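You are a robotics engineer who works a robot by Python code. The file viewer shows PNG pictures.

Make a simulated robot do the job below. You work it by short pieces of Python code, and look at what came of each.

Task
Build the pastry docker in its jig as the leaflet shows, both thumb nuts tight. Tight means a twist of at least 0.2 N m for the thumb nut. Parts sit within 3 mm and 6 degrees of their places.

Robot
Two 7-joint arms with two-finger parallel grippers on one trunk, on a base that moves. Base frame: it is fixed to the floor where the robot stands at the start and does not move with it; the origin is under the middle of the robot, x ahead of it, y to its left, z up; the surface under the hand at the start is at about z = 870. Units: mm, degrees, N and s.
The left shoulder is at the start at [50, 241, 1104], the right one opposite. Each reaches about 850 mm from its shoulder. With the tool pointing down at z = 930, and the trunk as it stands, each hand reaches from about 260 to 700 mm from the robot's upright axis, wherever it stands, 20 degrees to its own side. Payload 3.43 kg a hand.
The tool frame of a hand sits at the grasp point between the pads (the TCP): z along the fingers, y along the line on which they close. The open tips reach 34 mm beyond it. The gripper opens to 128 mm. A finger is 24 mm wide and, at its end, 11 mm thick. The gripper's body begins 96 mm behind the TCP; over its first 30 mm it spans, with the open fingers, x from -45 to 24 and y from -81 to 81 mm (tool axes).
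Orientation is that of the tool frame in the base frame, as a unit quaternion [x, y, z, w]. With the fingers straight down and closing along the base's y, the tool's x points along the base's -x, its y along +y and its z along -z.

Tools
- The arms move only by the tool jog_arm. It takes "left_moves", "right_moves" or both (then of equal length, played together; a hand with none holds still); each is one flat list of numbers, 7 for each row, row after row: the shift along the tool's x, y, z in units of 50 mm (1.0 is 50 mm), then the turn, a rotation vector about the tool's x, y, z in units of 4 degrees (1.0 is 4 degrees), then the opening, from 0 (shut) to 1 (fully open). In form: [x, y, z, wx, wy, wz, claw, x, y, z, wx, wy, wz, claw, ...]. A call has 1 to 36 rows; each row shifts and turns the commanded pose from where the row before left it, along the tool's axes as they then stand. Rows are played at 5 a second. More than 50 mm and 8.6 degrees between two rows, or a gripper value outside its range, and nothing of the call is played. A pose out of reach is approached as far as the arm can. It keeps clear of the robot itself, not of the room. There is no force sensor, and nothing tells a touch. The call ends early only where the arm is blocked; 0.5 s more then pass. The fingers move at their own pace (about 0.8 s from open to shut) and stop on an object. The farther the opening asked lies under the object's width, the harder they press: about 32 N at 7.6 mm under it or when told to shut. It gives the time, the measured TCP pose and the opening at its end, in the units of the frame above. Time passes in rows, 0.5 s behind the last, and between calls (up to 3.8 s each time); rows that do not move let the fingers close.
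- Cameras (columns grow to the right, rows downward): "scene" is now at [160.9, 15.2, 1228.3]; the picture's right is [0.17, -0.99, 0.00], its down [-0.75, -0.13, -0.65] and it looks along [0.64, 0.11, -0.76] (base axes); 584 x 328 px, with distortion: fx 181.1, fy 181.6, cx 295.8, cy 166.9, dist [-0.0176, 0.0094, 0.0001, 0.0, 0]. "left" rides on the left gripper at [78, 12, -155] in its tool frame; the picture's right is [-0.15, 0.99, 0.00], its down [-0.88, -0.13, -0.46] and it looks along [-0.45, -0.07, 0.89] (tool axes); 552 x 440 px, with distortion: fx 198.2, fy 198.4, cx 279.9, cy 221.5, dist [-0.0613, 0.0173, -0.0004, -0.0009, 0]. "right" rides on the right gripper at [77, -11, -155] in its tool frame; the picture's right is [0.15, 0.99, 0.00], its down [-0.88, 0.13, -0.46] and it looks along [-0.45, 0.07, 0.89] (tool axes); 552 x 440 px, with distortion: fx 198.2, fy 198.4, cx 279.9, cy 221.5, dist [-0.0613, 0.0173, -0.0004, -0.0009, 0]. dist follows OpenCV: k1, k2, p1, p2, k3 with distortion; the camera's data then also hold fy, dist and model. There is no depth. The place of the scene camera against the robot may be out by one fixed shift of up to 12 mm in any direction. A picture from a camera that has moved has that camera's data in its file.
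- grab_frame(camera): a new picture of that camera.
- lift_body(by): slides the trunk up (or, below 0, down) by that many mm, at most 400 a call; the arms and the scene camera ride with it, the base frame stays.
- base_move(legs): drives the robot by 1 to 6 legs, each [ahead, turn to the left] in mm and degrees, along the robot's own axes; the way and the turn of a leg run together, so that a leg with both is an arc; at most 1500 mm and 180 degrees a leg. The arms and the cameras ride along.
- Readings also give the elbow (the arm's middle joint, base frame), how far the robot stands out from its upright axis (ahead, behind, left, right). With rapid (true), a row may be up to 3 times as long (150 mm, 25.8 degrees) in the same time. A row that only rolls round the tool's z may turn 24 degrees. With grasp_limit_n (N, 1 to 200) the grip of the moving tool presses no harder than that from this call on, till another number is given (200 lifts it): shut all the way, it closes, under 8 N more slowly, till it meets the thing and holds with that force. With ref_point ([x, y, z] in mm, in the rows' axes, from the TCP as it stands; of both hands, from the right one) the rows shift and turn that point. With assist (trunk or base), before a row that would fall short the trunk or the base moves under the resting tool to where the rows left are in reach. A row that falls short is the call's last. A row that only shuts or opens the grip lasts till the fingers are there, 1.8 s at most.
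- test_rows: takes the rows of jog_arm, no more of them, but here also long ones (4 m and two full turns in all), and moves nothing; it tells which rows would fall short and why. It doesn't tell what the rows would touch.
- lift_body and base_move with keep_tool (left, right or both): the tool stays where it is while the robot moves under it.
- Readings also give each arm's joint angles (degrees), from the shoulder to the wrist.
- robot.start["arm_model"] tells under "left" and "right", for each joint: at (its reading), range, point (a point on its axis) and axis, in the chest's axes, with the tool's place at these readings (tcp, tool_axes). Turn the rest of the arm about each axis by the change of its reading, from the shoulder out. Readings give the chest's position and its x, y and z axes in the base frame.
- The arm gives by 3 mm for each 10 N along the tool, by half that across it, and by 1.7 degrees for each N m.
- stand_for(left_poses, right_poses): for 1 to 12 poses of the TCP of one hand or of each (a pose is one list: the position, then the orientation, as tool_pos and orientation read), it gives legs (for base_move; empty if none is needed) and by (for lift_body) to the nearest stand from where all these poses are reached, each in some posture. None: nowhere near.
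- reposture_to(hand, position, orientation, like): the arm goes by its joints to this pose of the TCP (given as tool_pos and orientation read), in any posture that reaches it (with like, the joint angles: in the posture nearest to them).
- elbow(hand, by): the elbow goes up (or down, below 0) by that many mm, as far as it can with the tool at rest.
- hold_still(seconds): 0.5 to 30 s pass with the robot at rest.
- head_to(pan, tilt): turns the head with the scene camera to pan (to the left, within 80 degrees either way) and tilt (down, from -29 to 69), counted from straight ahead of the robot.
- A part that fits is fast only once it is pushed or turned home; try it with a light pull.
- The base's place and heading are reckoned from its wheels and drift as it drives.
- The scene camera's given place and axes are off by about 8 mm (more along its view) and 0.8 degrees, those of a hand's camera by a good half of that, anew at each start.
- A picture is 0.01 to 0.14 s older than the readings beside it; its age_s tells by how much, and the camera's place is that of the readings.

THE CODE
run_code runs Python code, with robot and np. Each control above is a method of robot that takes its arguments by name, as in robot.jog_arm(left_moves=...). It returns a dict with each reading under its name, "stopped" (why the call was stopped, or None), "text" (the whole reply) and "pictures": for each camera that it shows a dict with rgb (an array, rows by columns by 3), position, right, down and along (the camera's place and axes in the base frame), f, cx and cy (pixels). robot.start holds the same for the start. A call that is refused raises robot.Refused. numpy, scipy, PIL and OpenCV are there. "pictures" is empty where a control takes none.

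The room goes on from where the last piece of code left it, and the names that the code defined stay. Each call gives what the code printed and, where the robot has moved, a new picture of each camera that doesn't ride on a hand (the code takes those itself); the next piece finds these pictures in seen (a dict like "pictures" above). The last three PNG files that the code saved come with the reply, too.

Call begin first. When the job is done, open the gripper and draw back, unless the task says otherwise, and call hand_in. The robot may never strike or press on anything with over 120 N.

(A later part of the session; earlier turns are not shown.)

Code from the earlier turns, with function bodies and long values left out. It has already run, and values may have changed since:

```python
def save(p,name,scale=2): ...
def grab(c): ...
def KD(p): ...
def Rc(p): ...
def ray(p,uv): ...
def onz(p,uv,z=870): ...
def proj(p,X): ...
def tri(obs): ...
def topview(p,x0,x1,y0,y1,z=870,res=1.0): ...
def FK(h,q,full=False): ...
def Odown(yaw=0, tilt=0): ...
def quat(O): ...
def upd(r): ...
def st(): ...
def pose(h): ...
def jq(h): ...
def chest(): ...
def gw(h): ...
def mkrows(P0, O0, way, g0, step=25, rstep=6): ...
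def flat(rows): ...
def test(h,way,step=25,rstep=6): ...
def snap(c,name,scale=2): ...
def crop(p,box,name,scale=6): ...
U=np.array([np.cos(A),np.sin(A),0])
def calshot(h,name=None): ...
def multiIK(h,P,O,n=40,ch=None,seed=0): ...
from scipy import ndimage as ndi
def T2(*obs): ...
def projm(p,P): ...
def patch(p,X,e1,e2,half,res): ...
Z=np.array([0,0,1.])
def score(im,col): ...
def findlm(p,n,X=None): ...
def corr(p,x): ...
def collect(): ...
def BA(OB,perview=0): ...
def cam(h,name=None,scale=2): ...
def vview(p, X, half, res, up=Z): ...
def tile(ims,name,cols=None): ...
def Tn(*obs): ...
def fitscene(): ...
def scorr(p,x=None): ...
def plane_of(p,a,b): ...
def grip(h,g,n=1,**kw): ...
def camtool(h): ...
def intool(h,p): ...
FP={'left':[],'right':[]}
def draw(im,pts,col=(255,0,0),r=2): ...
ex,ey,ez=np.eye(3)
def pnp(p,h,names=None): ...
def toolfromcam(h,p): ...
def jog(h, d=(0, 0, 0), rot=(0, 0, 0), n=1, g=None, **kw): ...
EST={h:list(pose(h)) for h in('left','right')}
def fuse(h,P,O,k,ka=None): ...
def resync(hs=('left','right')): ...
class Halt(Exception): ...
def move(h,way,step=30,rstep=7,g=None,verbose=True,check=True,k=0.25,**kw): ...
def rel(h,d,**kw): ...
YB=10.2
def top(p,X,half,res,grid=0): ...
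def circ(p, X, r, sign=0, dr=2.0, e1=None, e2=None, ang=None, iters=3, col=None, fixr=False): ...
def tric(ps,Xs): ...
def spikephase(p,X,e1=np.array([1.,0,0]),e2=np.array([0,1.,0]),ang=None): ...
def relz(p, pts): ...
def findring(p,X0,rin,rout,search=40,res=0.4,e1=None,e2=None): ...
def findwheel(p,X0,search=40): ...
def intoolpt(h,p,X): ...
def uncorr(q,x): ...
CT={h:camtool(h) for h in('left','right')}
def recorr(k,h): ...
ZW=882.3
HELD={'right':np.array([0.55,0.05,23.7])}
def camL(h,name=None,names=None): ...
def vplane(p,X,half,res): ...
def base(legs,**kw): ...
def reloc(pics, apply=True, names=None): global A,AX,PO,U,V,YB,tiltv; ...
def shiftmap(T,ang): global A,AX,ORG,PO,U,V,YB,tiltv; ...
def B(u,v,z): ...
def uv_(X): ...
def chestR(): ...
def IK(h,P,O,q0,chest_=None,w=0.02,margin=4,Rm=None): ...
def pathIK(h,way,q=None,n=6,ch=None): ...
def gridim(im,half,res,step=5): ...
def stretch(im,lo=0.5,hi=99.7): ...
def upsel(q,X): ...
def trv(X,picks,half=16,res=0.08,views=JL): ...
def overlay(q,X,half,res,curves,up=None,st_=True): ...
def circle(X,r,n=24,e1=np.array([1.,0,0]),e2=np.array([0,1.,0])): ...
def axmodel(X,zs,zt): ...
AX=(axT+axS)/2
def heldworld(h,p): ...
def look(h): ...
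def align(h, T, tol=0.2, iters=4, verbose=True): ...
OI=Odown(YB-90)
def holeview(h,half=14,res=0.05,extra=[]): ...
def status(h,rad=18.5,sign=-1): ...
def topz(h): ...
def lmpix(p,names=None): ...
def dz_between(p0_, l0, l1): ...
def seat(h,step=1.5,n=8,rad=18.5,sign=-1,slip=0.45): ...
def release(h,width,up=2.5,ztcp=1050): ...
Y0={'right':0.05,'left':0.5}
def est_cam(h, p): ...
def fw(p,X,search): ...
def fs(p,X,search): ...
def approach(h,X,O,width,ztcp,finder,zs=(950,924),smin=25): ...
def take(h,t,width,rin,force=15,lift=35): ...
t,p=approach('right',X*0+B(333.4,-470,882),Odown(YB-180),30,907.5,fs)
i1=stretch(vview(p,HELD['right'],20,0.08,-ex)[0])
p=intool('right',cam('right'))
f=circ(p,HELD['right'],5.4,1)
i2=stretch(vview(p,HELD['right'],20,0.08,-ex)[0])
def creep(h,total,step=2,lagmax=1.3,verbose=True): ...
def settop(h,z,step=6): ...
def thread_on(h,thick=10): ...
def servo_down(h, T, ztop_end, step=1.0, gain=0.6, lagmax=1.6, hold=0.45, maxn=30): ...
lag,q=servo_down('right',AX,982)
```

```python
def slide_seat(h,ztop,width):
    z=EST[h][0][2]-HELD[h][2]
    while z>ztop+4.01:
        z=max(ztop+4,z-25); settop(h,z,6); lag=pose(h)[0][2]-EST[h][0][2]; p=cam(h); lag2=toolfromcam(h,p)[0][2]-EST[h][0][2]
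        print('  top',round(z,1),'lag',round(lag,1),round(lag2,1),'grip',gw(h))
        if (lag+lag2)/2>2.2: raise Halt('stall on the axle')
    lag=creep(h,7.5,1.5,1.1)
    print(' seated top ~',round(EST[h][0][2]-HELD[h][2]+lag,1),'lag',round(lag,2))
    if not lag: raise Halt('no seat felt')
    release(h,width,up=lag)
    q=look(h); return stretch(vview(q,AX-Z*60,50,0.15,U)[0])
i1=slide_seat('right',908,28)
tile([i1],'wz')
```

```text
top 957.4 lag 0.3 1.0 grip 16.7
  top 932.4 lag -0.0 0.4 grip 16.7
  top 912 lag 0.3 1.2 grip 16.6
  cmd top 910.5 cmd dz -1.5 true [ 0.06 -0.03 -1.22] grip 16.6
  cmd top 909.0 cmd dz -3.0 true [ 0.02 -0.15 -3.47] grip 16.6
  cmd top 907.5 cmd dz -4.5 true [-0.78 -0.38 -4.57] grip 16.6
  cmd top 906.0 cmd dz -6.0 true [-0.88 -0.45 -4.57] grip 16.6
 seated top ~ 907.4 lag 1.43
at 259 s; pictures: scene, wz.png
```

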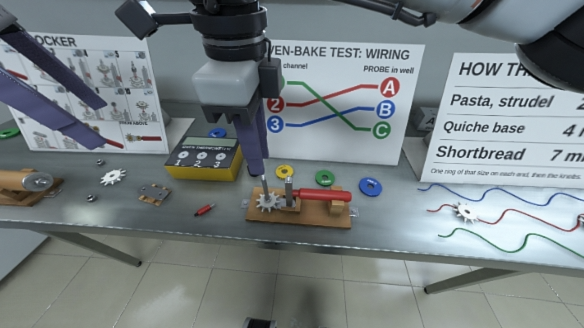

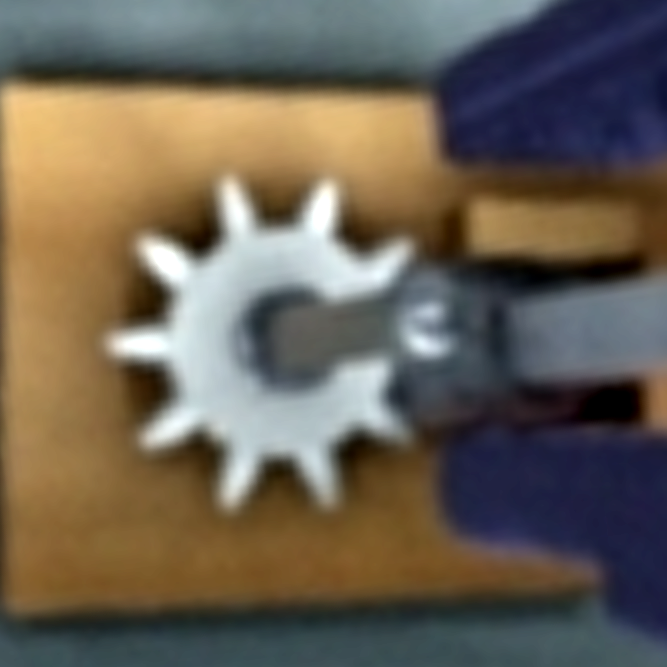

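```python
OI=Odown(YB-90+1.1)
X=B(332,-358.7,ZW); O=Odown(15.2+18-90)
move('right',[(B(330,-150,1060),Odown(YB-90)),([X[0],X[1],1000],O)],g=68/128)
t,p=approach('right',X,O,68,906,fw); print(spikephase(p,EST['right'][0]+EST['right'][1]@t-Z*4))
p=take('right',t,55,5.3); print(circ(p,HELD['right'],18.5,-1)); save(p,'w.png',2)
```

```text
right at [ 394.9 -296.  1000.9] err [ 1.09 -2.15  0.9 ] ang [0.15, -0.21, -0.07] grip 67.5 q [ 98.1  72.9 -83.1 108.8 -82.9 102.7 -76.3] cz 1148.3 t 262.7
 z 950 part [ 331.69 -358.48  882.3 ] moved [-0.34  0.17] score 131 r 5.08 e 0.06 cam z 949.4 read z 949.6
 z 924 part [ 332.09 -358.63  882.3 ] moved [ 0.42 -0.08] score 122 r 5.11 e 0.08 cam z 923.1 read z 923.8
 z 906 part [ 332.14 -358.67  882.3 ] moved [ 0.05 -0.03] score 119 r 5.27 e 0.09 cam z 907.2 read z 907.7
 in tool [-0.05  0.08 23.7 ]
(np.float64(15.61790133857863), np.float64(13.380787623455147))
 grip 55.2
 held (array([ 0.04, -0.16, 23.7 ]), np.float64(5.417367224496177), 0.09031934481500513) grip 55.2
(array([ 0.35, -0.04, 23.7 ]), np.float64(18.346384524728794), 0.11555864150405074)
at 268 s; pictures: scene, w.png
```

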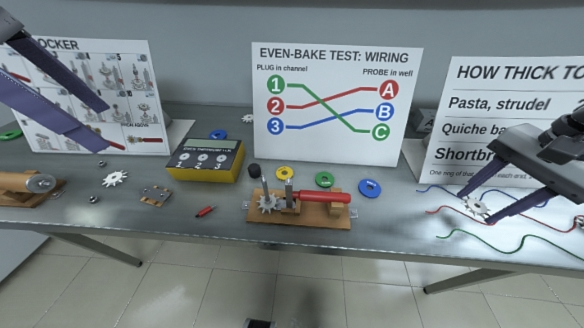

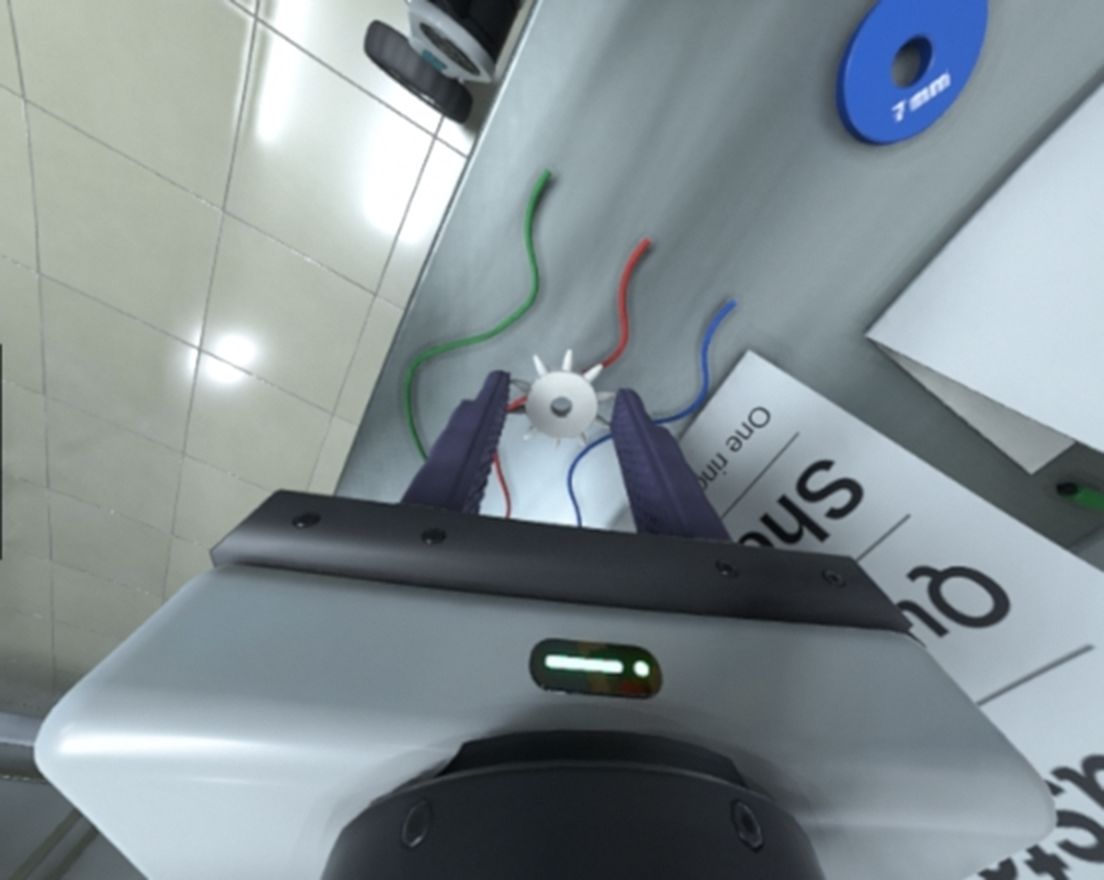

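```python
def thread_on(h,thick=10):
    settop(h,995.5+thick,8); align(h,AX,0.5,2)
    settop(h,983+thick,4)
    for attempt in range(3):
        lag,q=servo_down(h,AX,972+thick)
        if lag==0: break
        rel(h,(0,0,max(lag,0)+3),verbose=False)
    im=stretch(vview(q,heldworld(h,q)[0],35,0.12,U)[0])
    if lag: tile([im],'wz'); raise Halt('stall at the shoulder')
    return im
HELD['right']=np.array([0.1,-0.08,24.0])
move('right',[(B(332,-330,1060),Odown(-60)),(B(330,-150,1070),OI),(AX+[0,0,65],OI)])
i0=thread_on('right'); i1=slide_seat('right',917.5,68); tile([i0,i1],'wz')
```

```text
right at [ 290.3  157.8 1054.5] err [ 0.64 -0.64 -2.  ] ang [-0.07, -0.09, 0.05] grip 55.2 q [109.3  -3.8 -85.8  80.4 -71.4  96.   -5.5] cz 1152.1 t 272.5
 align n 5 err [-2.13  0.33] raw [-0.19  0.48] z 1005.57 lean [ 0.06 -0.07]
 align n 5 err [-0.67 -0.5 ] raw [ 0.46 -0.56] z 1005.37 lean [ 0.13 -0.08]
  top 993.5 cmd 993.0 lag 0.0 err [-0.25  0.07] n 4
  top 992.2 cmd 992.0 lag -0.3 err [-0.07 -0.13] n 4
  top 990.9 cmd 991.0 lag -0.5 err [ 0.01 -0.18] n 4
  top 989.9 cmd 990.0 lag -0.6 err [ 0.05 -0.19] n 4
  top 988.8 cmd 989.0 lag -0.6 err [ 0.02 -0.06] n 4
  top 987.4 cmd 988.0 lag -1.1 err [ 0.17 -0.  ] n 4
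  top 987.3 cmd 987.0 lag -0.1 err [0.17 0.  ] n 4
  top 986.6 cmd 986.0 lag 0.1 err [ 0.13 -0.21] n 4
  top 985.6 cmd 985.0 lag 0.1 err [-0.84 -0.35] n 4
  top 985.0 cmd 984.7 lag -0.1 err [ 0.34 -0.27] n 4
  top 983.7 cmd 983.7 lag -0.4 err [-0.55 -0.32] n 4
  top 983.6 cmd 983.4 lag -0.2 err [-0.54 -0.25] n 4
  top 983.7 cmd 983.1 lag 0.1 err [ 0.36 -0.02] n 4
  top 982.7 cmd 982.1 lag 0.2 err [0.11 0.42] n 4
  top 981.8 cmd 981.1 lag 0.2 err [-0.06  0.38] n 4
  top 956.1 lag 0.9 1.4 grip 55.2
  top 931.1 lag 1.6 1.2 grip 55.2
  top 921.5 lag 1.2 1.3 grip 55.2
  cmd top 920.0 cmd dz -1.5 true [-0.15 -0.11 -1.07] grip 55.2
  cmd top 918.5 cmd dz -3.0 true [-0.09 -0.07 -2.7 ] grip 55.2
  cmd top 917.0 cmd dz -4.5 true [-0.03 -0.04 -3.6 ] grip 55.2
  cmd top 915.5 cmd dz -6.0 true [-0.08 -0.06 -3.41] grip 55.2
 seated top ~ 918.1 lag 2.59
at 290 s; pictures: scene, wz.png
```

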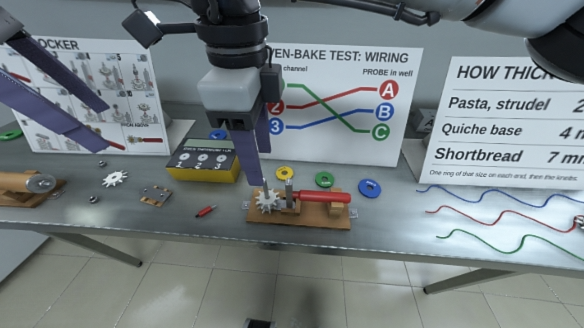

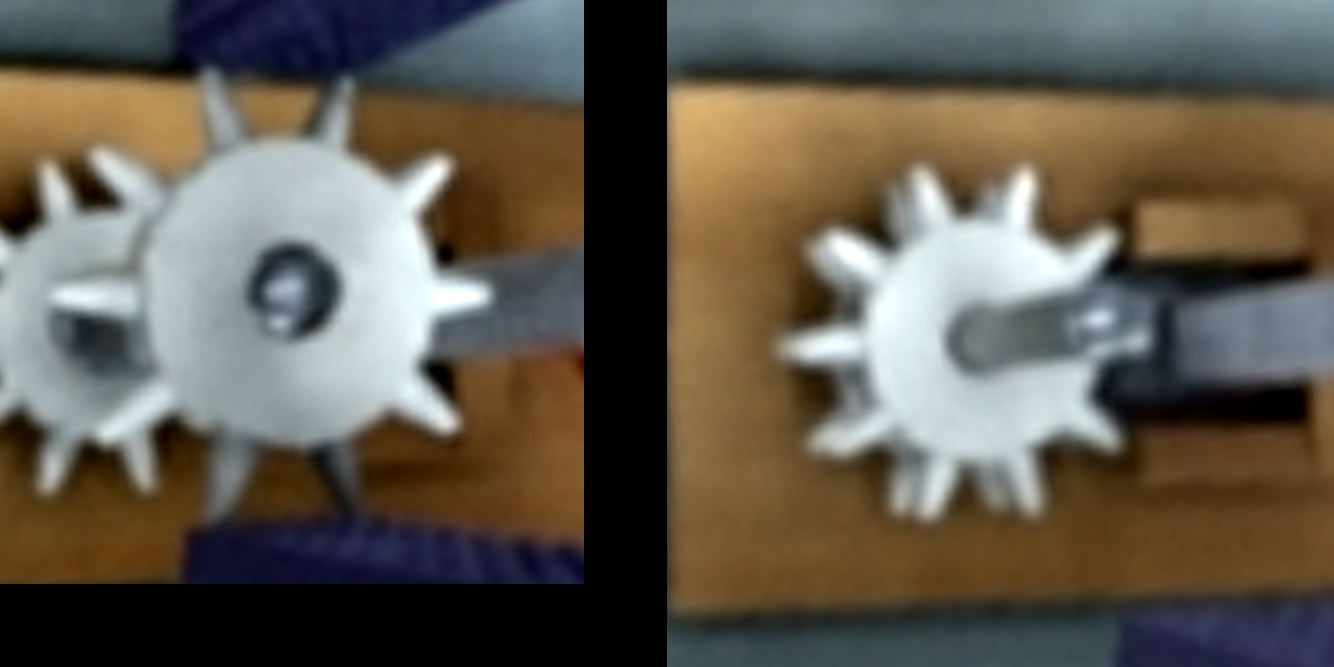

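```python
move('right',[(B(340,-250,1060),OI)])
ways=[(B(330,420,1060),Odown(YB+180,-5)),(B(320,480,1000),Odown(YB+180,-5))]
pathIK('left',ways)
move('left',ways[:1],g=0.5); a=look('left'); move('left',ways[1:]); b=look('left'); save(b,'w.png',2)
tile([top(a,B(340,520,ZW),180,0.4),top(b,B(340,520,ZW),180,0.4)],'wz')
```

```text
right at [ 380.9 -184.9 1060.8] err [-1.35  0.57  0.8 ] ang [0.16, 0.02, 0.05] grip 67.8 q [106.5  55.7 -83.2 108.3 -74.2 106.  -36. ] cz 1151.5 t 293.3
[ 330.  420. 1060.] q [119.  77. -96. 107. -80. 105.  31.] err 0.0 elbow [  60.  553. 1192.] wrist [ 309.  420. 1295.]
[ 320.  480. 1000.] q [ 114.   86. -100.  106.  -86.   99.   20.] err 0.0 elbow [  19.  563. 1164.] wrist [ 299.  480. 1235.]
left at [ 253.3  470.4 1059.8] err [ 0.69 -1.54 -0.2 ] ang [-0.12, 0.04, 0.15] grip 63.4 q [117.3  77.1 -93.1 106.4 -79.6 106.3  31.1] cz 1144.8 t 295.2
left at [ 229.4  528.8 1000. ] err [-2.64 -0.39  0.  ] ang [-0.11, 0.04, -0.08] grip 63.4 q [111.2  86.6 -95.6 105.6 -86.  100.   19.6] cz 1144.8 t 296.3
at 296 s; pictures: scene, w.png, wz.png
```

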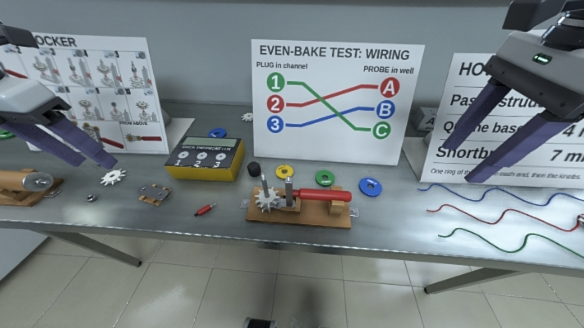

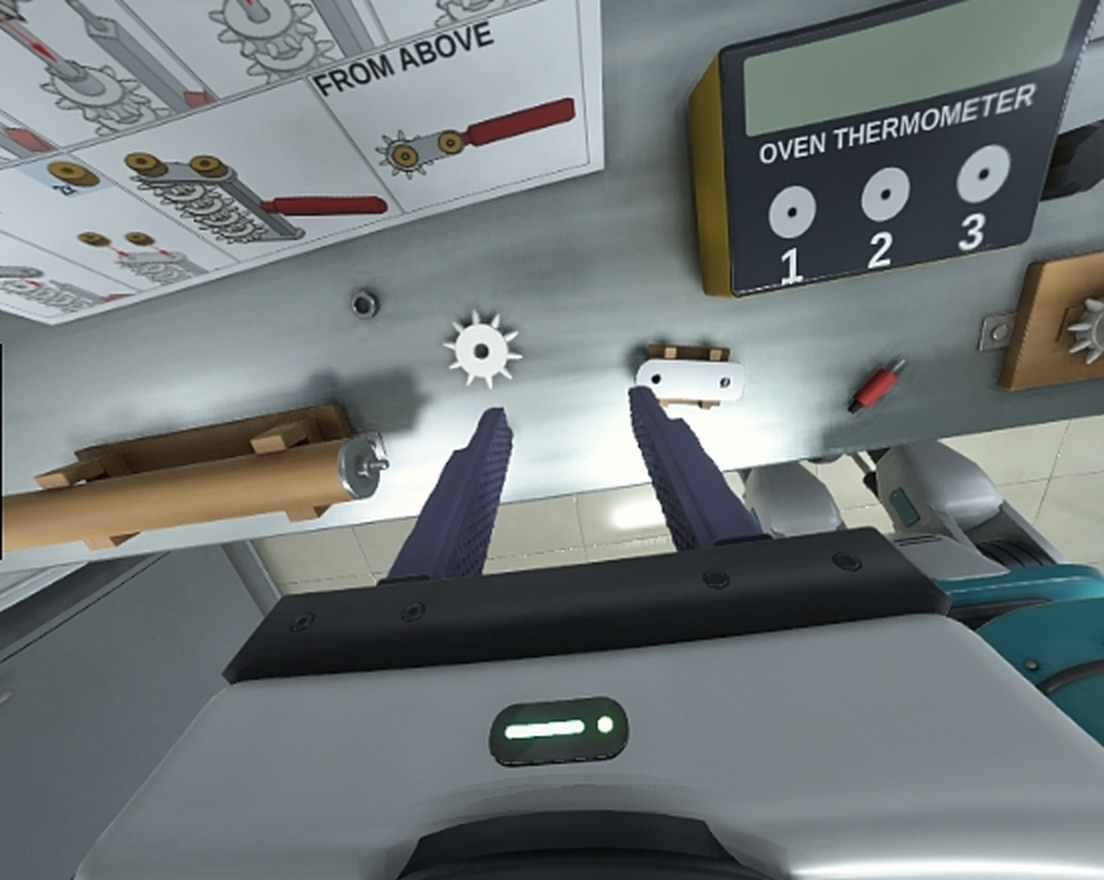

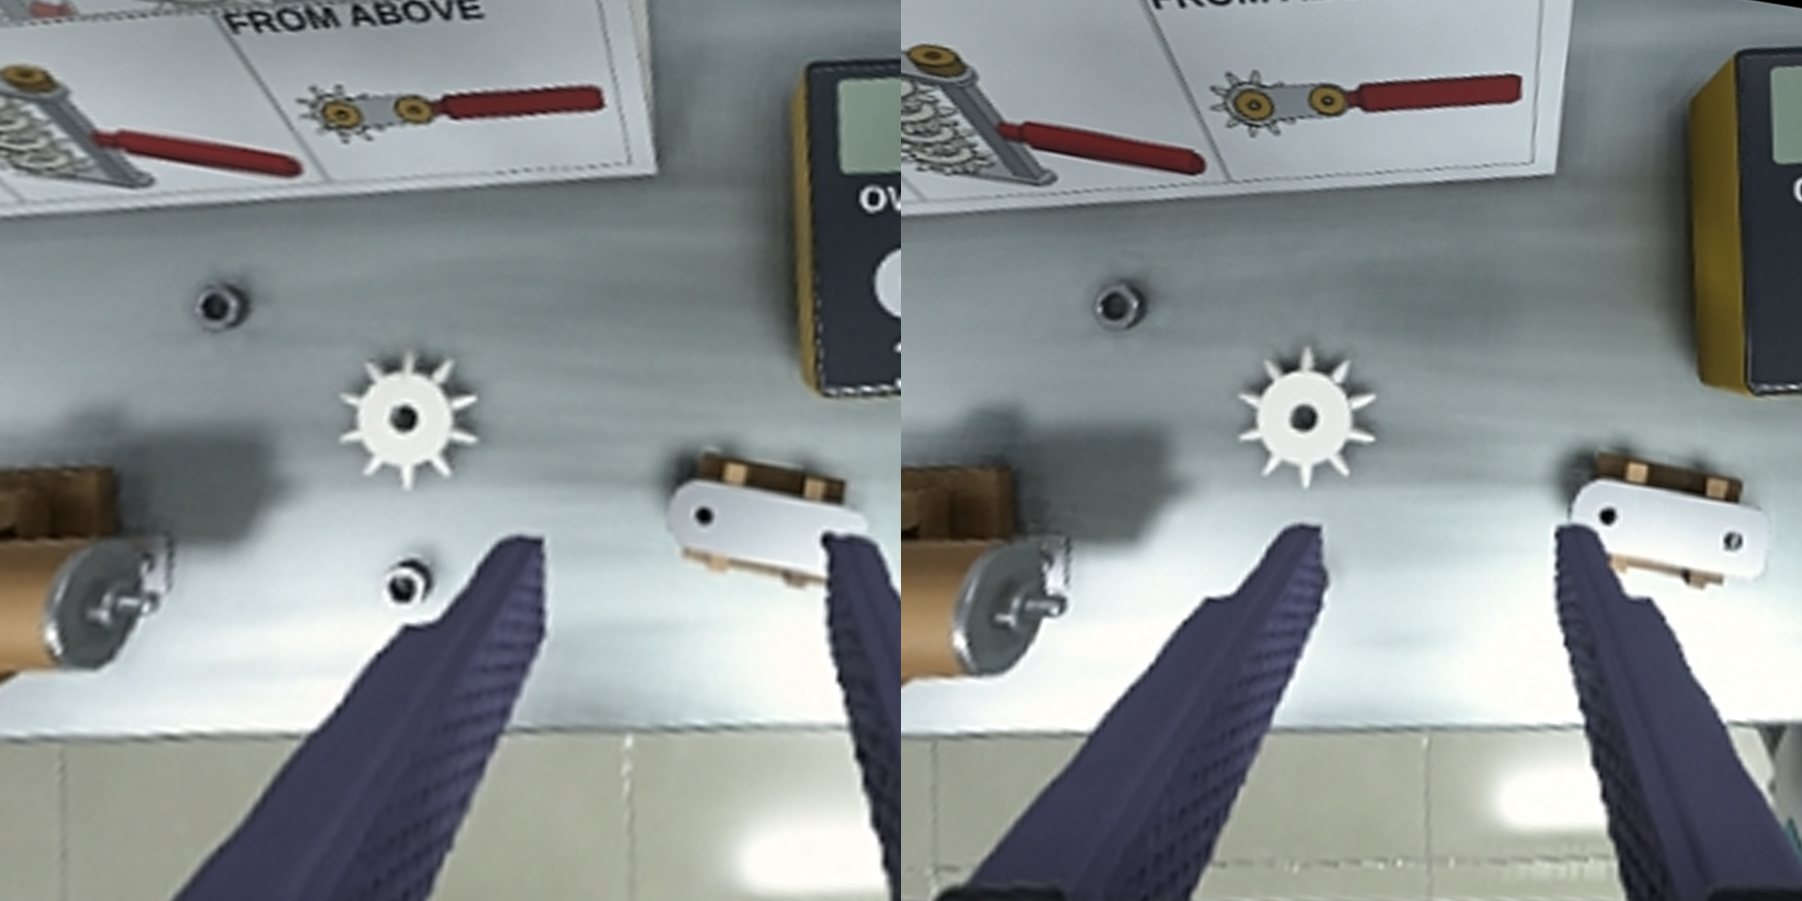

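```python
def gapmid(h,p,w,z=32.,xs=(4,9)):
    ys=np.arange(-w/2-5,w/2+5,0.05); out=[]
    for x in np.arange(xs[0],xs[1]+.1,1):
        uv=projm(intool(h,p),np.c_[np.full(len(ys),x),ys,np.full(len(ys),z)])
        im=p['rgb'].astype('f4'); pr=ndi.map_coordinates(im[...,1]-0.5*im[...,2],[uv[:,1],uv[:,0]],order=3)
        g=ndi.gaussian_filter1d(pr,8,order=1); L=np.abs(ys+w/2)<4; Rr=np.abs(ys-w/2)<4
        out.append((ys[L][np.abs(g[L]).argmax()],ys[Rr][np.abs(g[Rr]).argmax()]))
    o=np.median(out,0); return o.mean(),o[1]-o[0]-w
for h in FP: print(h,[np.round(gapmid(h,p,w),2) for w,p in FP[h][:4]])
print('now left',gapmid('left',b,gw('left')),gapmid('left',a,gw('left')))
```

```text
left [array([0.39, 2.42]), array([-0.39,  3.52]), array([ 2.68, -0.7 ]), array([1.05, 0.85])]
right [array([0.27, 1.55]), array([0.15, 1.4 ]), array([0.15, 1.25]), array([0.35, 0.8 ])]
now left (np.float64(0.7124999999978705), np.float64(1.574999999996301)) (np.float64(0.7374999999978691), np.float64(1.6249999999963123))
at 296 s; pictures: none, as the robot has not moved
```

```python
X=B(285,539,ZW); O=Odown(YB+160)
move('left',[([X[0],X[1],1000],O)],g=30/128)
t,p=approach('left',X,O,30,907,fs); i0=stretch(vview(intool('left',p),t,20,0.08,-ex)[0])
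p=take('left',t,16,5.4); i1=stretch(vview(p,t,20,0.08,-ex)[0]); tile([i0,i1],'wz')
```

```text
left at [186.4 581.1 998.1] err [-0.66  0.12 -1.9 ] ang [-0.36, -0.2, -0.06] grip 29.9 q [110.2  91.  -93.8  98.9 -87.5 106.1 -11.3] cz 1144.8 t 297.4
 z 950 part [284.66 538.87 882.3 ] moved [-0.32 -0.19] score 151 r 5.79 e 0.08 cam z 948.0 read z 948.7
 z 924 part [284.48 538.67 882.3 ] moved [-0.14 -0.23] score 125 r 5.7 e 0.09 cam z 925.7 read z 925.8
 z 907 part [285.06 537.92 882.3 ] moved [ 0.7  -0.64] score 145 r 5.78 e 0.08 cam z 907.0 read z 905.4
 in tool [ 0.8   1.01 24.7 ]
 grip 16.5
 held (array([ 0.53,  0.75, 24.7 ]), np.float64(6.3782639784786), 0.04434444161020198) grip 16.5
at 302 s; pictures: scene, wz.png
```

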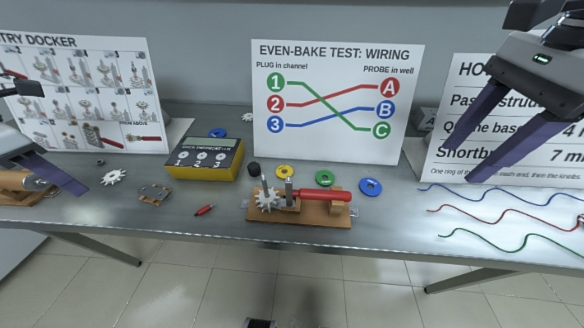

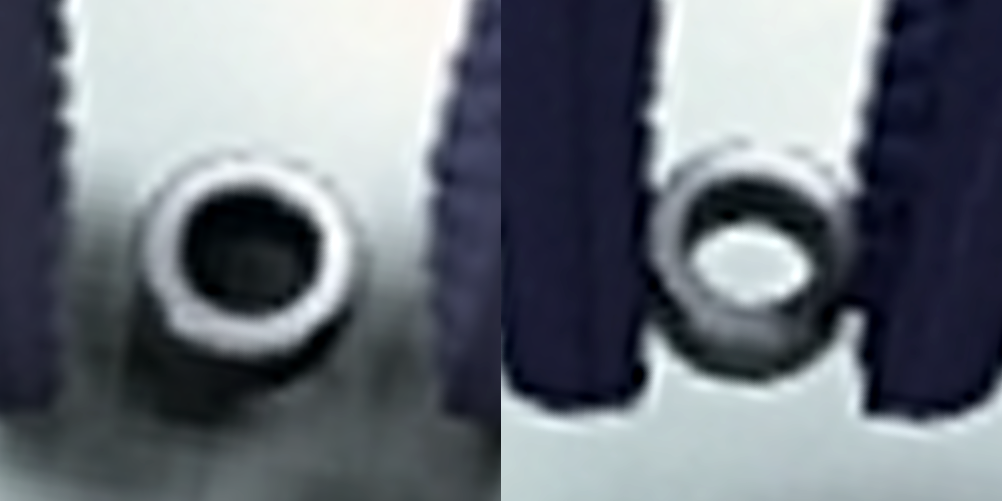

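```python
HELD['left']=np.array([0.05,0.75,24.7]); Y0['left']=0.7
OL=Odown(YB+90+1.1)
move('left',[(B(290,520,1060),Odown(YB+150)),(B(310,300,1070),OL),(AX+[0,0,65],OL)])
i0=thread_on('left'); i1=slide_seat('left',928,28); tile([i0,i1],'wz')
```

```text
left at [ 288.4  159.4 1057.2] err [-1.26  0.96  0.7 ] ang [0.25, -0.06, 0.21] grip 16.5 q [117.3  30.7 -93.8 108.4 -64.6  92.6 -10.9] cz 1144.8 t 307.0
 align n 4 err [-1.06  0.99] raw [-0.36  1.68] z 1004.09 lean [-0.03  0.13]
 align n 4 err [ 0.8  -0.92] raw [3.04 0.24] z 1003.66 lean [-0.    0.09]
  top 992.4 cmd 993.0 lag 0.0 err [-0.44 -1.2 ] n 4
  top 991.9 cmd 992.7 lag -0.2 err [0.46 0.03] n 4
  top 991.2 cmd 992.4 lag -0.6 err [-0.33  0.02] n 4
  top 990.2 cmd 991.4 lag -0.7 err [-0.08 -0.14] n 4
  top 989.3 cmd 990.4 lag -0.5 err [-0.31 -0.03] n 4
  top 988.6 cmd 989.4 lag -0.3 err [ 0.08 -0.39] n 4
  top 988.3 cmd 988.4 lag 0.5 err [ 0.3  -0.12] n 4
  top 986.2 cmd 987.4 lag -0.7 err [ 0.44 -0.61] n 4
  top 986.2 cmd 987.1 lag -0.3 err [ 0.38 -0.66] n 4
  top 985.2 cmd 986.8 lag -1.0 err [0.03 0.31] n 4
  top 984.1 cmd 985.8 lag -1.1 err [-0.12  0.12] n 4
  top 984.0 cmd 984.8 lag -0.2 err [-0.08  0.15] n 4
  top 982.9 cmd 983.8 lag -0.3 err [-0.04  0.08] n 4
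  top 981.6 cmd 982.8 lag -0.6 err [0.   0.22] n 4
  top 957.8 lag 0.2 -0.1 grip 16.4
  top 932.8 lag 0.4 -0.8 grip 16.4
  top 932 lag -0.7 -0.9 grip 16.4
  cmd top 930.5 cmd dz -1.5 true [ 0.01  0.01 -1.44] grip 16.4
  cmd top 929.0 cmd dz -3.0 true [ 0.04 -0.   -2.93] grip 16.4
  cmd top 927.5 cmd dz -4.5 true [ 0.09 -0.05 -2.71] grip 16.4
 seated top ~ 929.3 lag 1.79
at 324 s; pictures: scene, wz.png
```

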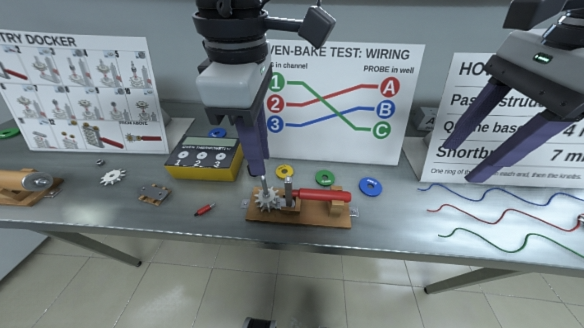

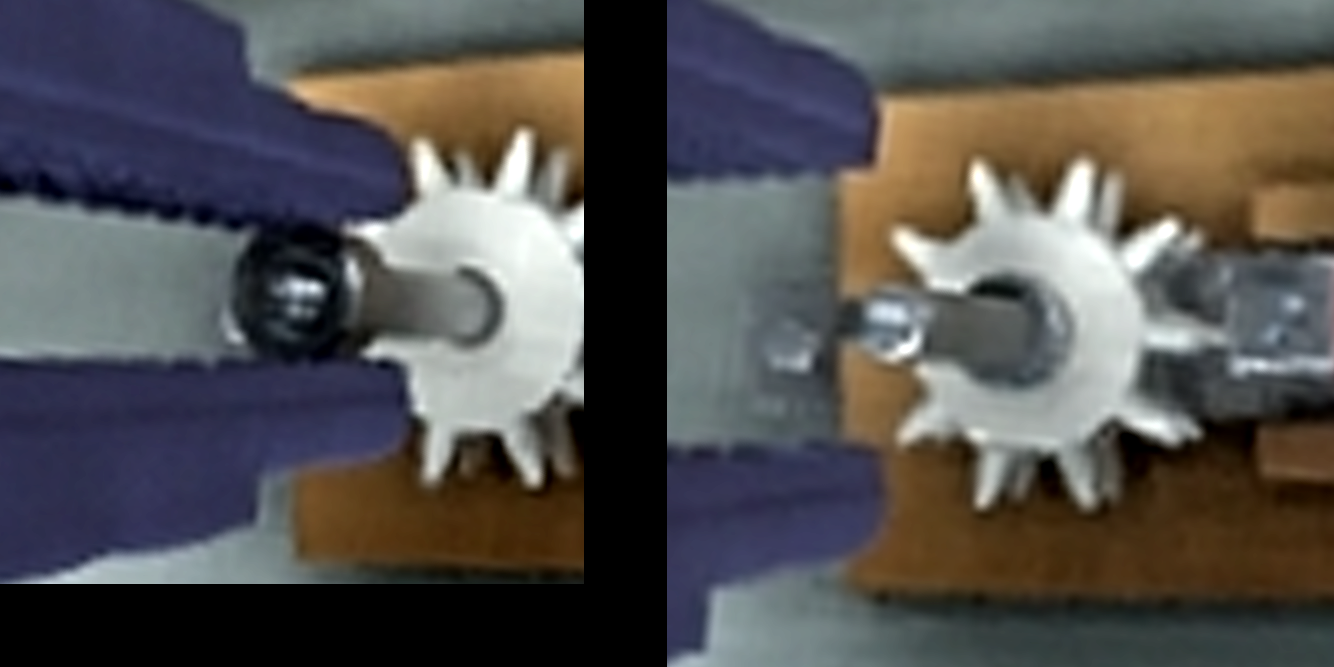

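```python
X,ph=findwheel(b,B(353,539,ZW))
yaw=ph+18-90; yaw+=36*round((YB+140-yaw)/36); O=Odown(yaw); print(yaw)
move('left',[(B(310,300,1060),OL),([X[0],X[1],1000],O)],g=68/128)
t,p=approach('left',X,O,68,906,fw); print(spikephase(est_cam('left',p),EST['left'][0]+EST['left'][1]@t-Z*4))
p=take('left',t,55,5.3); print(circ(p,HELD['left'],18.5,-1)); tile([stretch(vview(p,t,40,0.12,-ex)[0])],'wz')
```

```text
wheel [253.84 593.15 882.3 ] [352.89 539.03 882.3 ] score 174 r 5.32 e 0.08 phase 9.3 26.4
153.29362219062605
left at [ 255.2  593.8 1000.8] err [1.36 0.65 0.8 ] ang [-0.11, 0.03, -0.0] grip 68.1 q [ 112.    78.2 -100.3   84.1  -86.6  101.5  -30.8] cz 1147.0 t 327.9
 z 950 part [351.5  537.68 882.3 ] moved [-1.13 -1.58] score 137 r 5.47 e 0.08 cam z 949.6 read z 949.2
 z 924 part [352.11 537.31 882.3 ] moved [ 0.67 -0.26] score 118 r 5.45 e 0.07 cam z 924.5 read z 923.7
 z 906 part [352.45 538.76 882.3 ] moved [0.08 1.49] score 130 r 5.56 e 0.08 cam z 904.6 read z 905.6
 in tool [-0.6  -0.66 23.7 ]
(np.float64(10.257752290109137), np.float64(8.788412810806495))
 grip 55.0
 held (array([-0.79,  0.91, 23.7 ]), np.float64(5.628854578952003), 0.04751135571402812) grip 55.0
(array([-0.85,  0.88, 23.7 ]), np.float64(18.4204404821872), 0.15720461629702423)
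at 334 s; pictures: scene, wz.png
```

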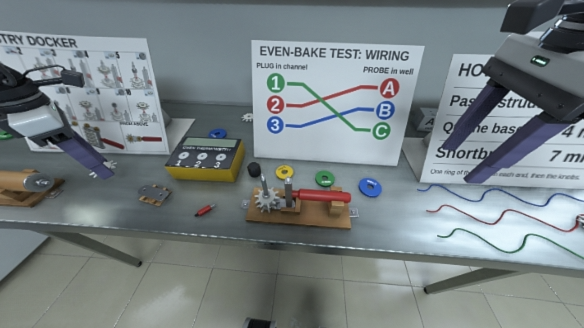

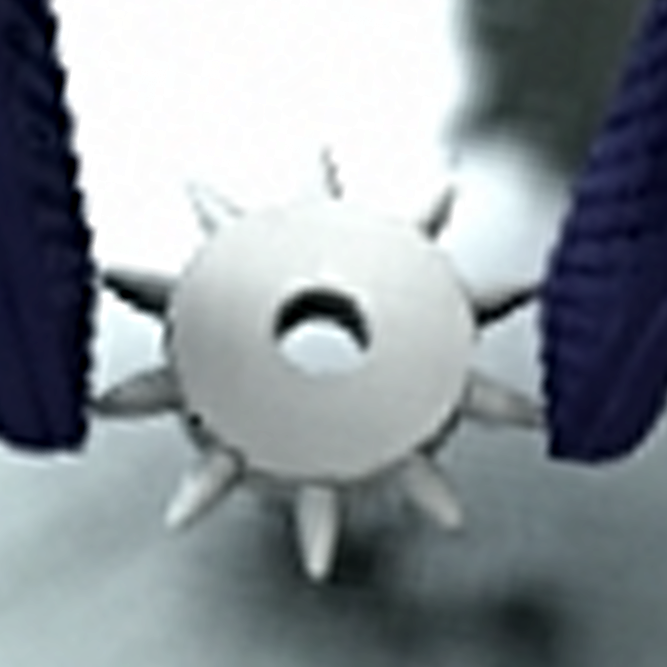

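```python
def reheight(h,t,z):
    c=CT[h]['position']; return c+(np.array(t)-c)*(z-c[2])/(t[2]-c[2])
Y0['left']=0.85
HELD['left']=reheight('left',[-0.82,0.9,23.7],23.1)
move('left',[(B(345,520,1060),O),(B(310,300,1070),OL),(AX+[0,0,65],OL)])
i0=thread_on('left'); i1=slide_seat('left',938,68); tile([i0,i1],'wz')
X=B(397,614,ZW); O=Odown(YB+130)
pathIK('left',[(B(310,300,1060),OL),([X[0],X[1],1000],O),([X[0],X[1],907],O)])
```

```text
left at [ 289.   156.3 1058.2] err [-0.66 -2.14  1.7 ] ang [-0.19, 0.31, -0.12] grip 55.0 q [117.3  30.4 -93.5 107.9 -64.2  92.7 -11.2] cz 1146.4 t 338.6
 align n 4 err [-0.47  0.48] raw [1.07 1.19] z 1004.73 lean [-0.2  -0.24]
 align n 4 err [-0.17 -0.57] raw [ 0.95 -1.37] z 1004.64 lean [-0.22 -0.25]
  top 991.6 cmd 993.0 lag 0.0 err [-0.02 -0.42] n 4
  top 990.6 cmd 992.0 lag 0.0 err [-0.01 -0.14] n 4
  top 989.6 cmd 991.0 lag -0.0 err [ 0.14 -1.22] n 4
  top 990.3 cmd 990.7 lag 1.0 err [ 0.9 -0.2] n 4
  top 989.1 cmd 990.4 lag 0.1 err [ 0.06 -0.46] n 4
  top 989.1 cmd 989.4 lag 1.1 err [-0.25  0.49] n 4
  top 988.5 cmd 989.1 lag 0.8 err [-0.37  0.5 ] n 4
  top 988.4 cmd 988.8 lag 0.9 err [ 0.59 -0.25] n 4
  top 987.1 cmd 987.8 lag 0.7 err [ 0.39 -0.16] n 4
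  top 986.0 cmd 986.8 lag 0.6 err [-0.48 -0.24] n 4
  top 986.5 cmd 986.5 lag 1.3 err [-0.18 -0.08] n 4
  top 984.8 cmd 985.5 lag 0.7 err [0.61 0.15] n 4
  top 984.8 cmd 985.2 lag 0.9 err [0.65 0.1 ] n 4
  top 984.8 cmd 984.9 lag 1.3 err [-0.34 -0.11] n 4
  top 983.2 cmd 983.9 lag 0.7 err [-0.31 -0.26] n 4
  top 982.2 cmd 982.9 lag 0.7 err [-0.31 -0.13] n 4
  top 957.9 lag -1.2 -0.2 grip 55.0
  top 942 lag -1.8 -0.3 grip 55.0
  cmd top 940.5 cmd dz -1.5 true [ 0.09  0.08 -0.77] grip 55.0
  cmd top 939.0 cmd dz -3.0 true [-0.11  0.84 -2.5 ] grip 55.0
  cmd top 937.5 cmd dz -4.5 true [ 0.11  0.35 -2.66] grip 55.0
 seated top ~ 939.3 lag 1.84
[ 310.  300. 1060.] q [118.  63. -94. 114. -70. 104. -36.] err 0.0 elbow [ 121.  521. 1219.] wrist [ 310.  300. 1296.]
[ 397.  614. 1000.] q [ 110.   68. -102.   56.  -87.   99.  -62.] err 0.0 elbow [ 112.  532. 1189.] wrist [ 397.  614. 1236.]
[397. 614. 907.] q [  99.   70. -105.   59.  -84.   86.  -61.] err 0.0 elbow [ 107.  537. 1161.] wrist [ 397.  614. 1143.]
at 356 s; pictures: scene, wz.png
```

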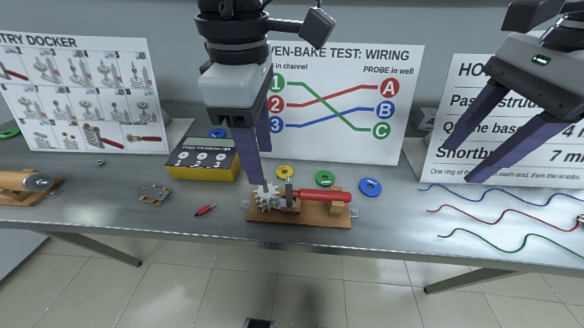

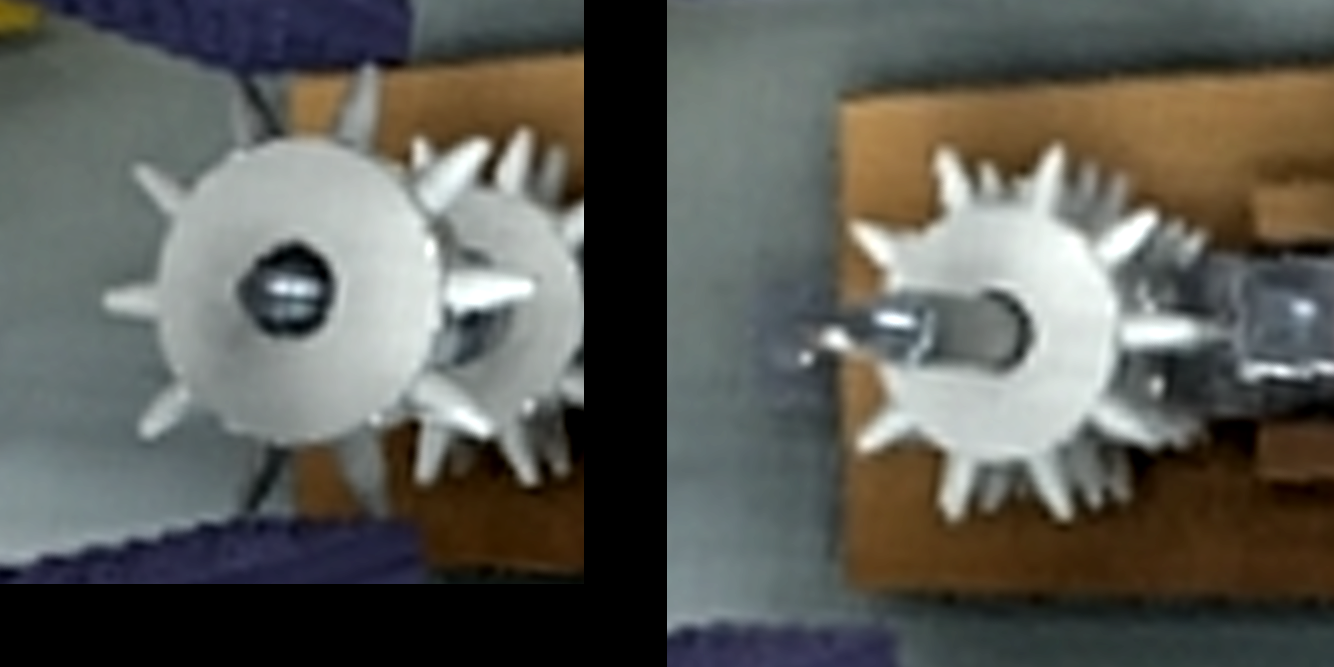

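```python
O=Odown(YB+110)
move('left',[(B(310,300,1060),OL),([X[0],X[1],1000],O)],g=30/128)
t,p=approach('left',X,O,30,907,fs); i0=stretch(vview(intool('left',p),t,20,0.08,-ex)[0])
p=take('left',t,16,5.4); i1=stretch(vview(p,t,20,0.08,-ex)[0]); tile([i0,i1],'wz')
```

```text
left at [ 284.4  675.4 1002.3] err [0.56 0.6  2.3 ] ang [-0.14, 0.21, -0.15] grip 30.2 q [ 110.    67.4 -102.5   55.2  -87.2   99.5  -82.6] cz 1145.5 t 360.4
 z 950 part [396.56 613.61 882.3 ] moved [-0.36 -0.46] score 81 r 5.62 e 0.11 cam z 949.9 read z 949.6
 z 924 part [397.16 612.6  882.3 ] moved [ 0.76 -0.88] score 66 r 5.6 e 0.08 cam z 923.7 read z 924.6
 z 907 part [396.26 613.9  882.3 ] moved [-1.12  1.12] score 77 r 5.68 e 0.13 cam z 906.8 read z 905.7
 in tool [-1.53  1.25 24.7 ]
 grip 16.2
 held (array([-2.65,  0.28, 24.7 ]), np.float64(5.101007549184633), 0.21317787172932012) grip 16.2
at 366 s; pictures: scene, wz.png
```

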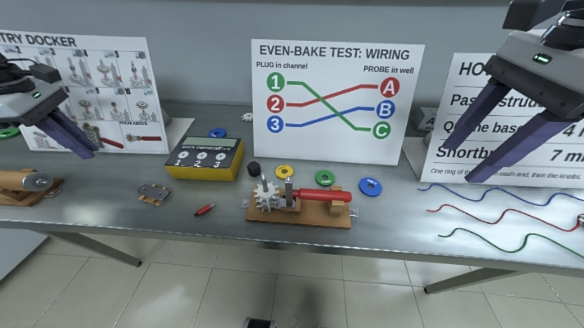

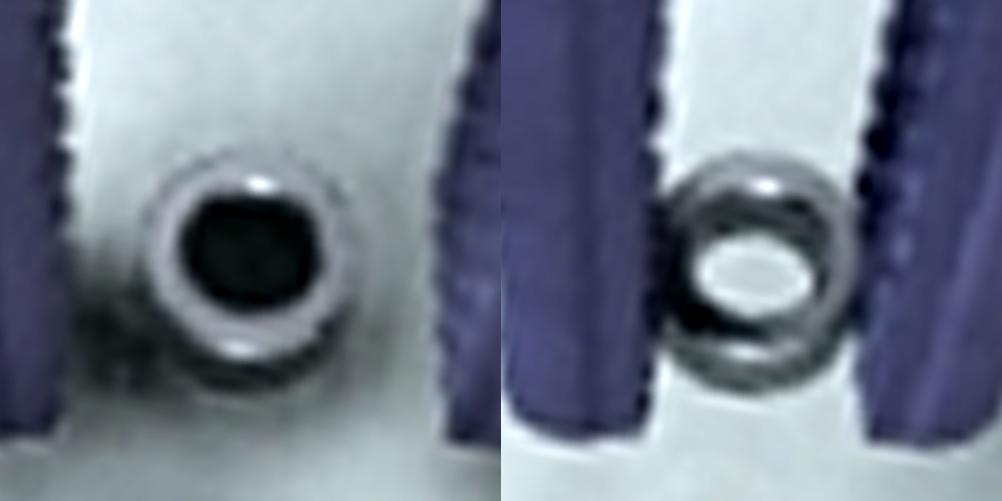

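```python
HELD['left']=reheight('left',[-1.4,0.85,24.7],24.3)
move('left',[(B(380,590,1060),O),(B(310,300,1070),OL),(AX+[0,0,65],OL)])
i0=thread_on('left'); i1=slide_seat('left',948.5,28); tile([i0,i1],'wz')
move('left',[(B(330,330,1100),Odown(YB+120))])
pathIK('right',[(B(335,-450,1040),Odown(YB-120)),(B(322,-620,1000),Odown(YB-120)),(B(322,-620,906),Odown(YB-120))])
```

```text
left at [ 289.9  157.2 1058.8] err [ 0.24 -1.24  2.3 ] ang [0.09, -0.07, 0.21] grip 16.2 q [117.4  30.3 -93.4 107.7 -64.4  93.  -11.1] cz 1144.0 t 370.5
 align n 4 err [-1.63 -0.41] raw [-0.49  0.82] z 1004.32 lean [0.02 0.01]
 align n 4 err [0.27 0.45] raw [1.19 1.55] z 1004.01 lean [0.11 0.06]
  top 992.5 cmd 993.0 lag 0.0 err [-0.78 -0.11] n 4
  top 991.2 cmd 992.7 lag -1.0 err [0.25 0.13] n 4
  top 990.1 cmd 991.7 lag -1.1 err [0.27 0.03] n 4
  top 989.1 cmd 990.7 lag -1.1 err [ 0.25 -0.1 ] n 4
  top 989.0 cmd 989.7 lag -0.2 err [-0.7  -0.21] n 4
  top 988.5 cmd 989.4 lag -0.4 err [-0.58 -0.04] n 4
  top 988.3 cmd 989.1 lag -0.3 err [-0.47  0.07] n 4
  top 986.4 cmd 988.1 lag -1.2 err [ 0.43 -0.3 ] n 4
  top 986.4 cmd 987.8 lag -0.9 err [ 0.47 -0.33] n 4
  top 986.4 cmd 987.5 lag -0.6 err [ 0.56 -0.26] n 4
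  top 984.9 cmd 986.5 lag -1.1 err [-0.45  0.11] n 4
  top 984.9 cmd 986.2 lag -0.8 err [-0.35  0.17] n 4
  top 984.1 cmd 985.2 lag -0.6 err [-0.34  0.44] n 4
  top 984.0 cmd 984.9 lag -0.4 err [-0.33  0.43] n 4
  top 983.1 cmd 984.6 lag -1.0 err [-0.08 -0.17] n 4
  top 981.9 cmd 983.6 lag -1.2 err [ 0.71 -0.14] n 4
  top 958.6 lag -1.7 -1.9 grip 16.2
  top 952.5 lag -1.0 -0.9 grip 16.2
  cmd top 951.0 cmd dz -1.5 true [ 0.15 -0.97 -1.11] grip 16.2
  cmd top 949.5 cmd dz -3.0 true [ 0.07 -0.99 -2.85] grip 16.2
  cmd top 948.0 cmd dz -4.5 true [ 0.11 -1.02 -3.01] grip 16.2
 seated top ~ 949.5 lag 1.49
left at [ 268.9  385.6 1098.5] err [ 0.2   2.21 -1.5 ] ang [-0.2, -0.16, 0.05] grip 28.2 q [123.6  63.  -96.6 105.1 -68.5 108.1 -15. ] cz 1147.0 t 389.0
[ 335. -450. 1040.] q [106.  77. -85.  96. -84. 110. -40.] err 0.0 elbow [  63. -527. 1173.] wrist [ 335. -450. 1276.]
[ 322. -620. 1000.] q [103.  81. -88.  68. -94. 104. -74.] err 0.0 elbow [  44. -532. 1163.] wrist [ 322. -620. 1236.]
[ 322. -620.  906.] q [ 93.  83. -94.  71. -89.  89. -73.] err 0.0 elbow [  34. -535. 1148.] wrist [ 322. -620. 1142.]
at 389 s; pictures: scene, wz.png
```

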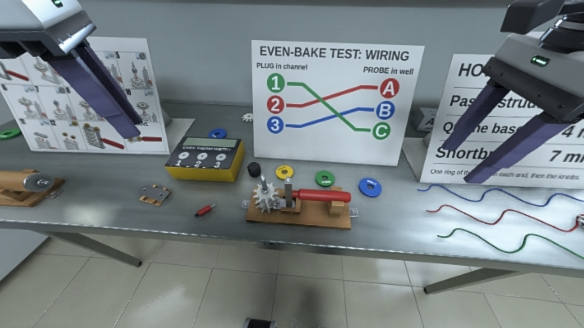

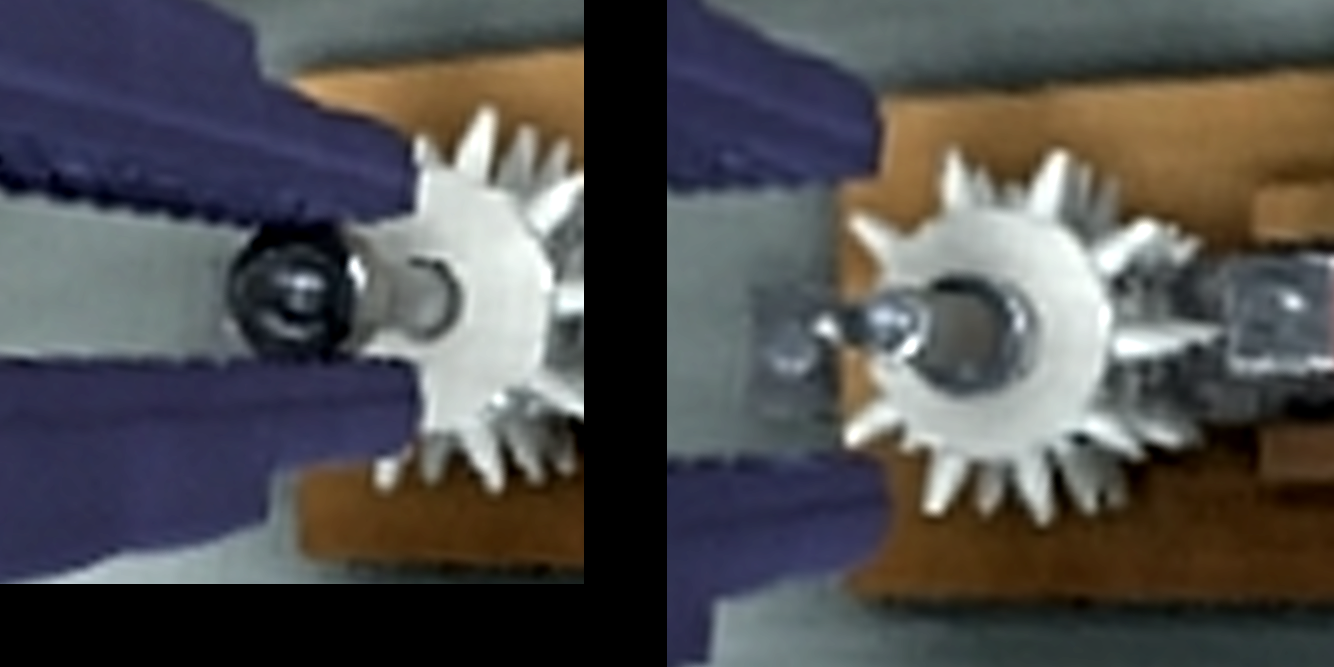

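```python
robot.head_to(pan=-25,tilt=45)
move('right',[(B(335,-450,1040),Odown(YB-120)),(B(322,-620,980),Odown(YB-150))],g=68/128)
a=cam('right'); X,ph=findwheel(a,B(322,-620,ZW)); save(a,'w.png',2)
tile([top(a,X-Z*8,80,0.2)],'wz')
```

```text
right at [ 428.1 -551.9  980.3] err [-2.6   0.83  0.3 ] ang [0.0, 0.0, -0.31] grip 67.8 q [ 95.2  82.1 -82.7  69.7 -93.7 101.8 -42.7] cz 1147.0 t 393.6
wheel [ 436.37 -555.72  882.3 ] [ 327.05 -623.96  882.3 ] score 158 r 5.04 e 0.07 phase -0.1 24.6
at 394 s; pictures: scene, w.png, wz.png
```

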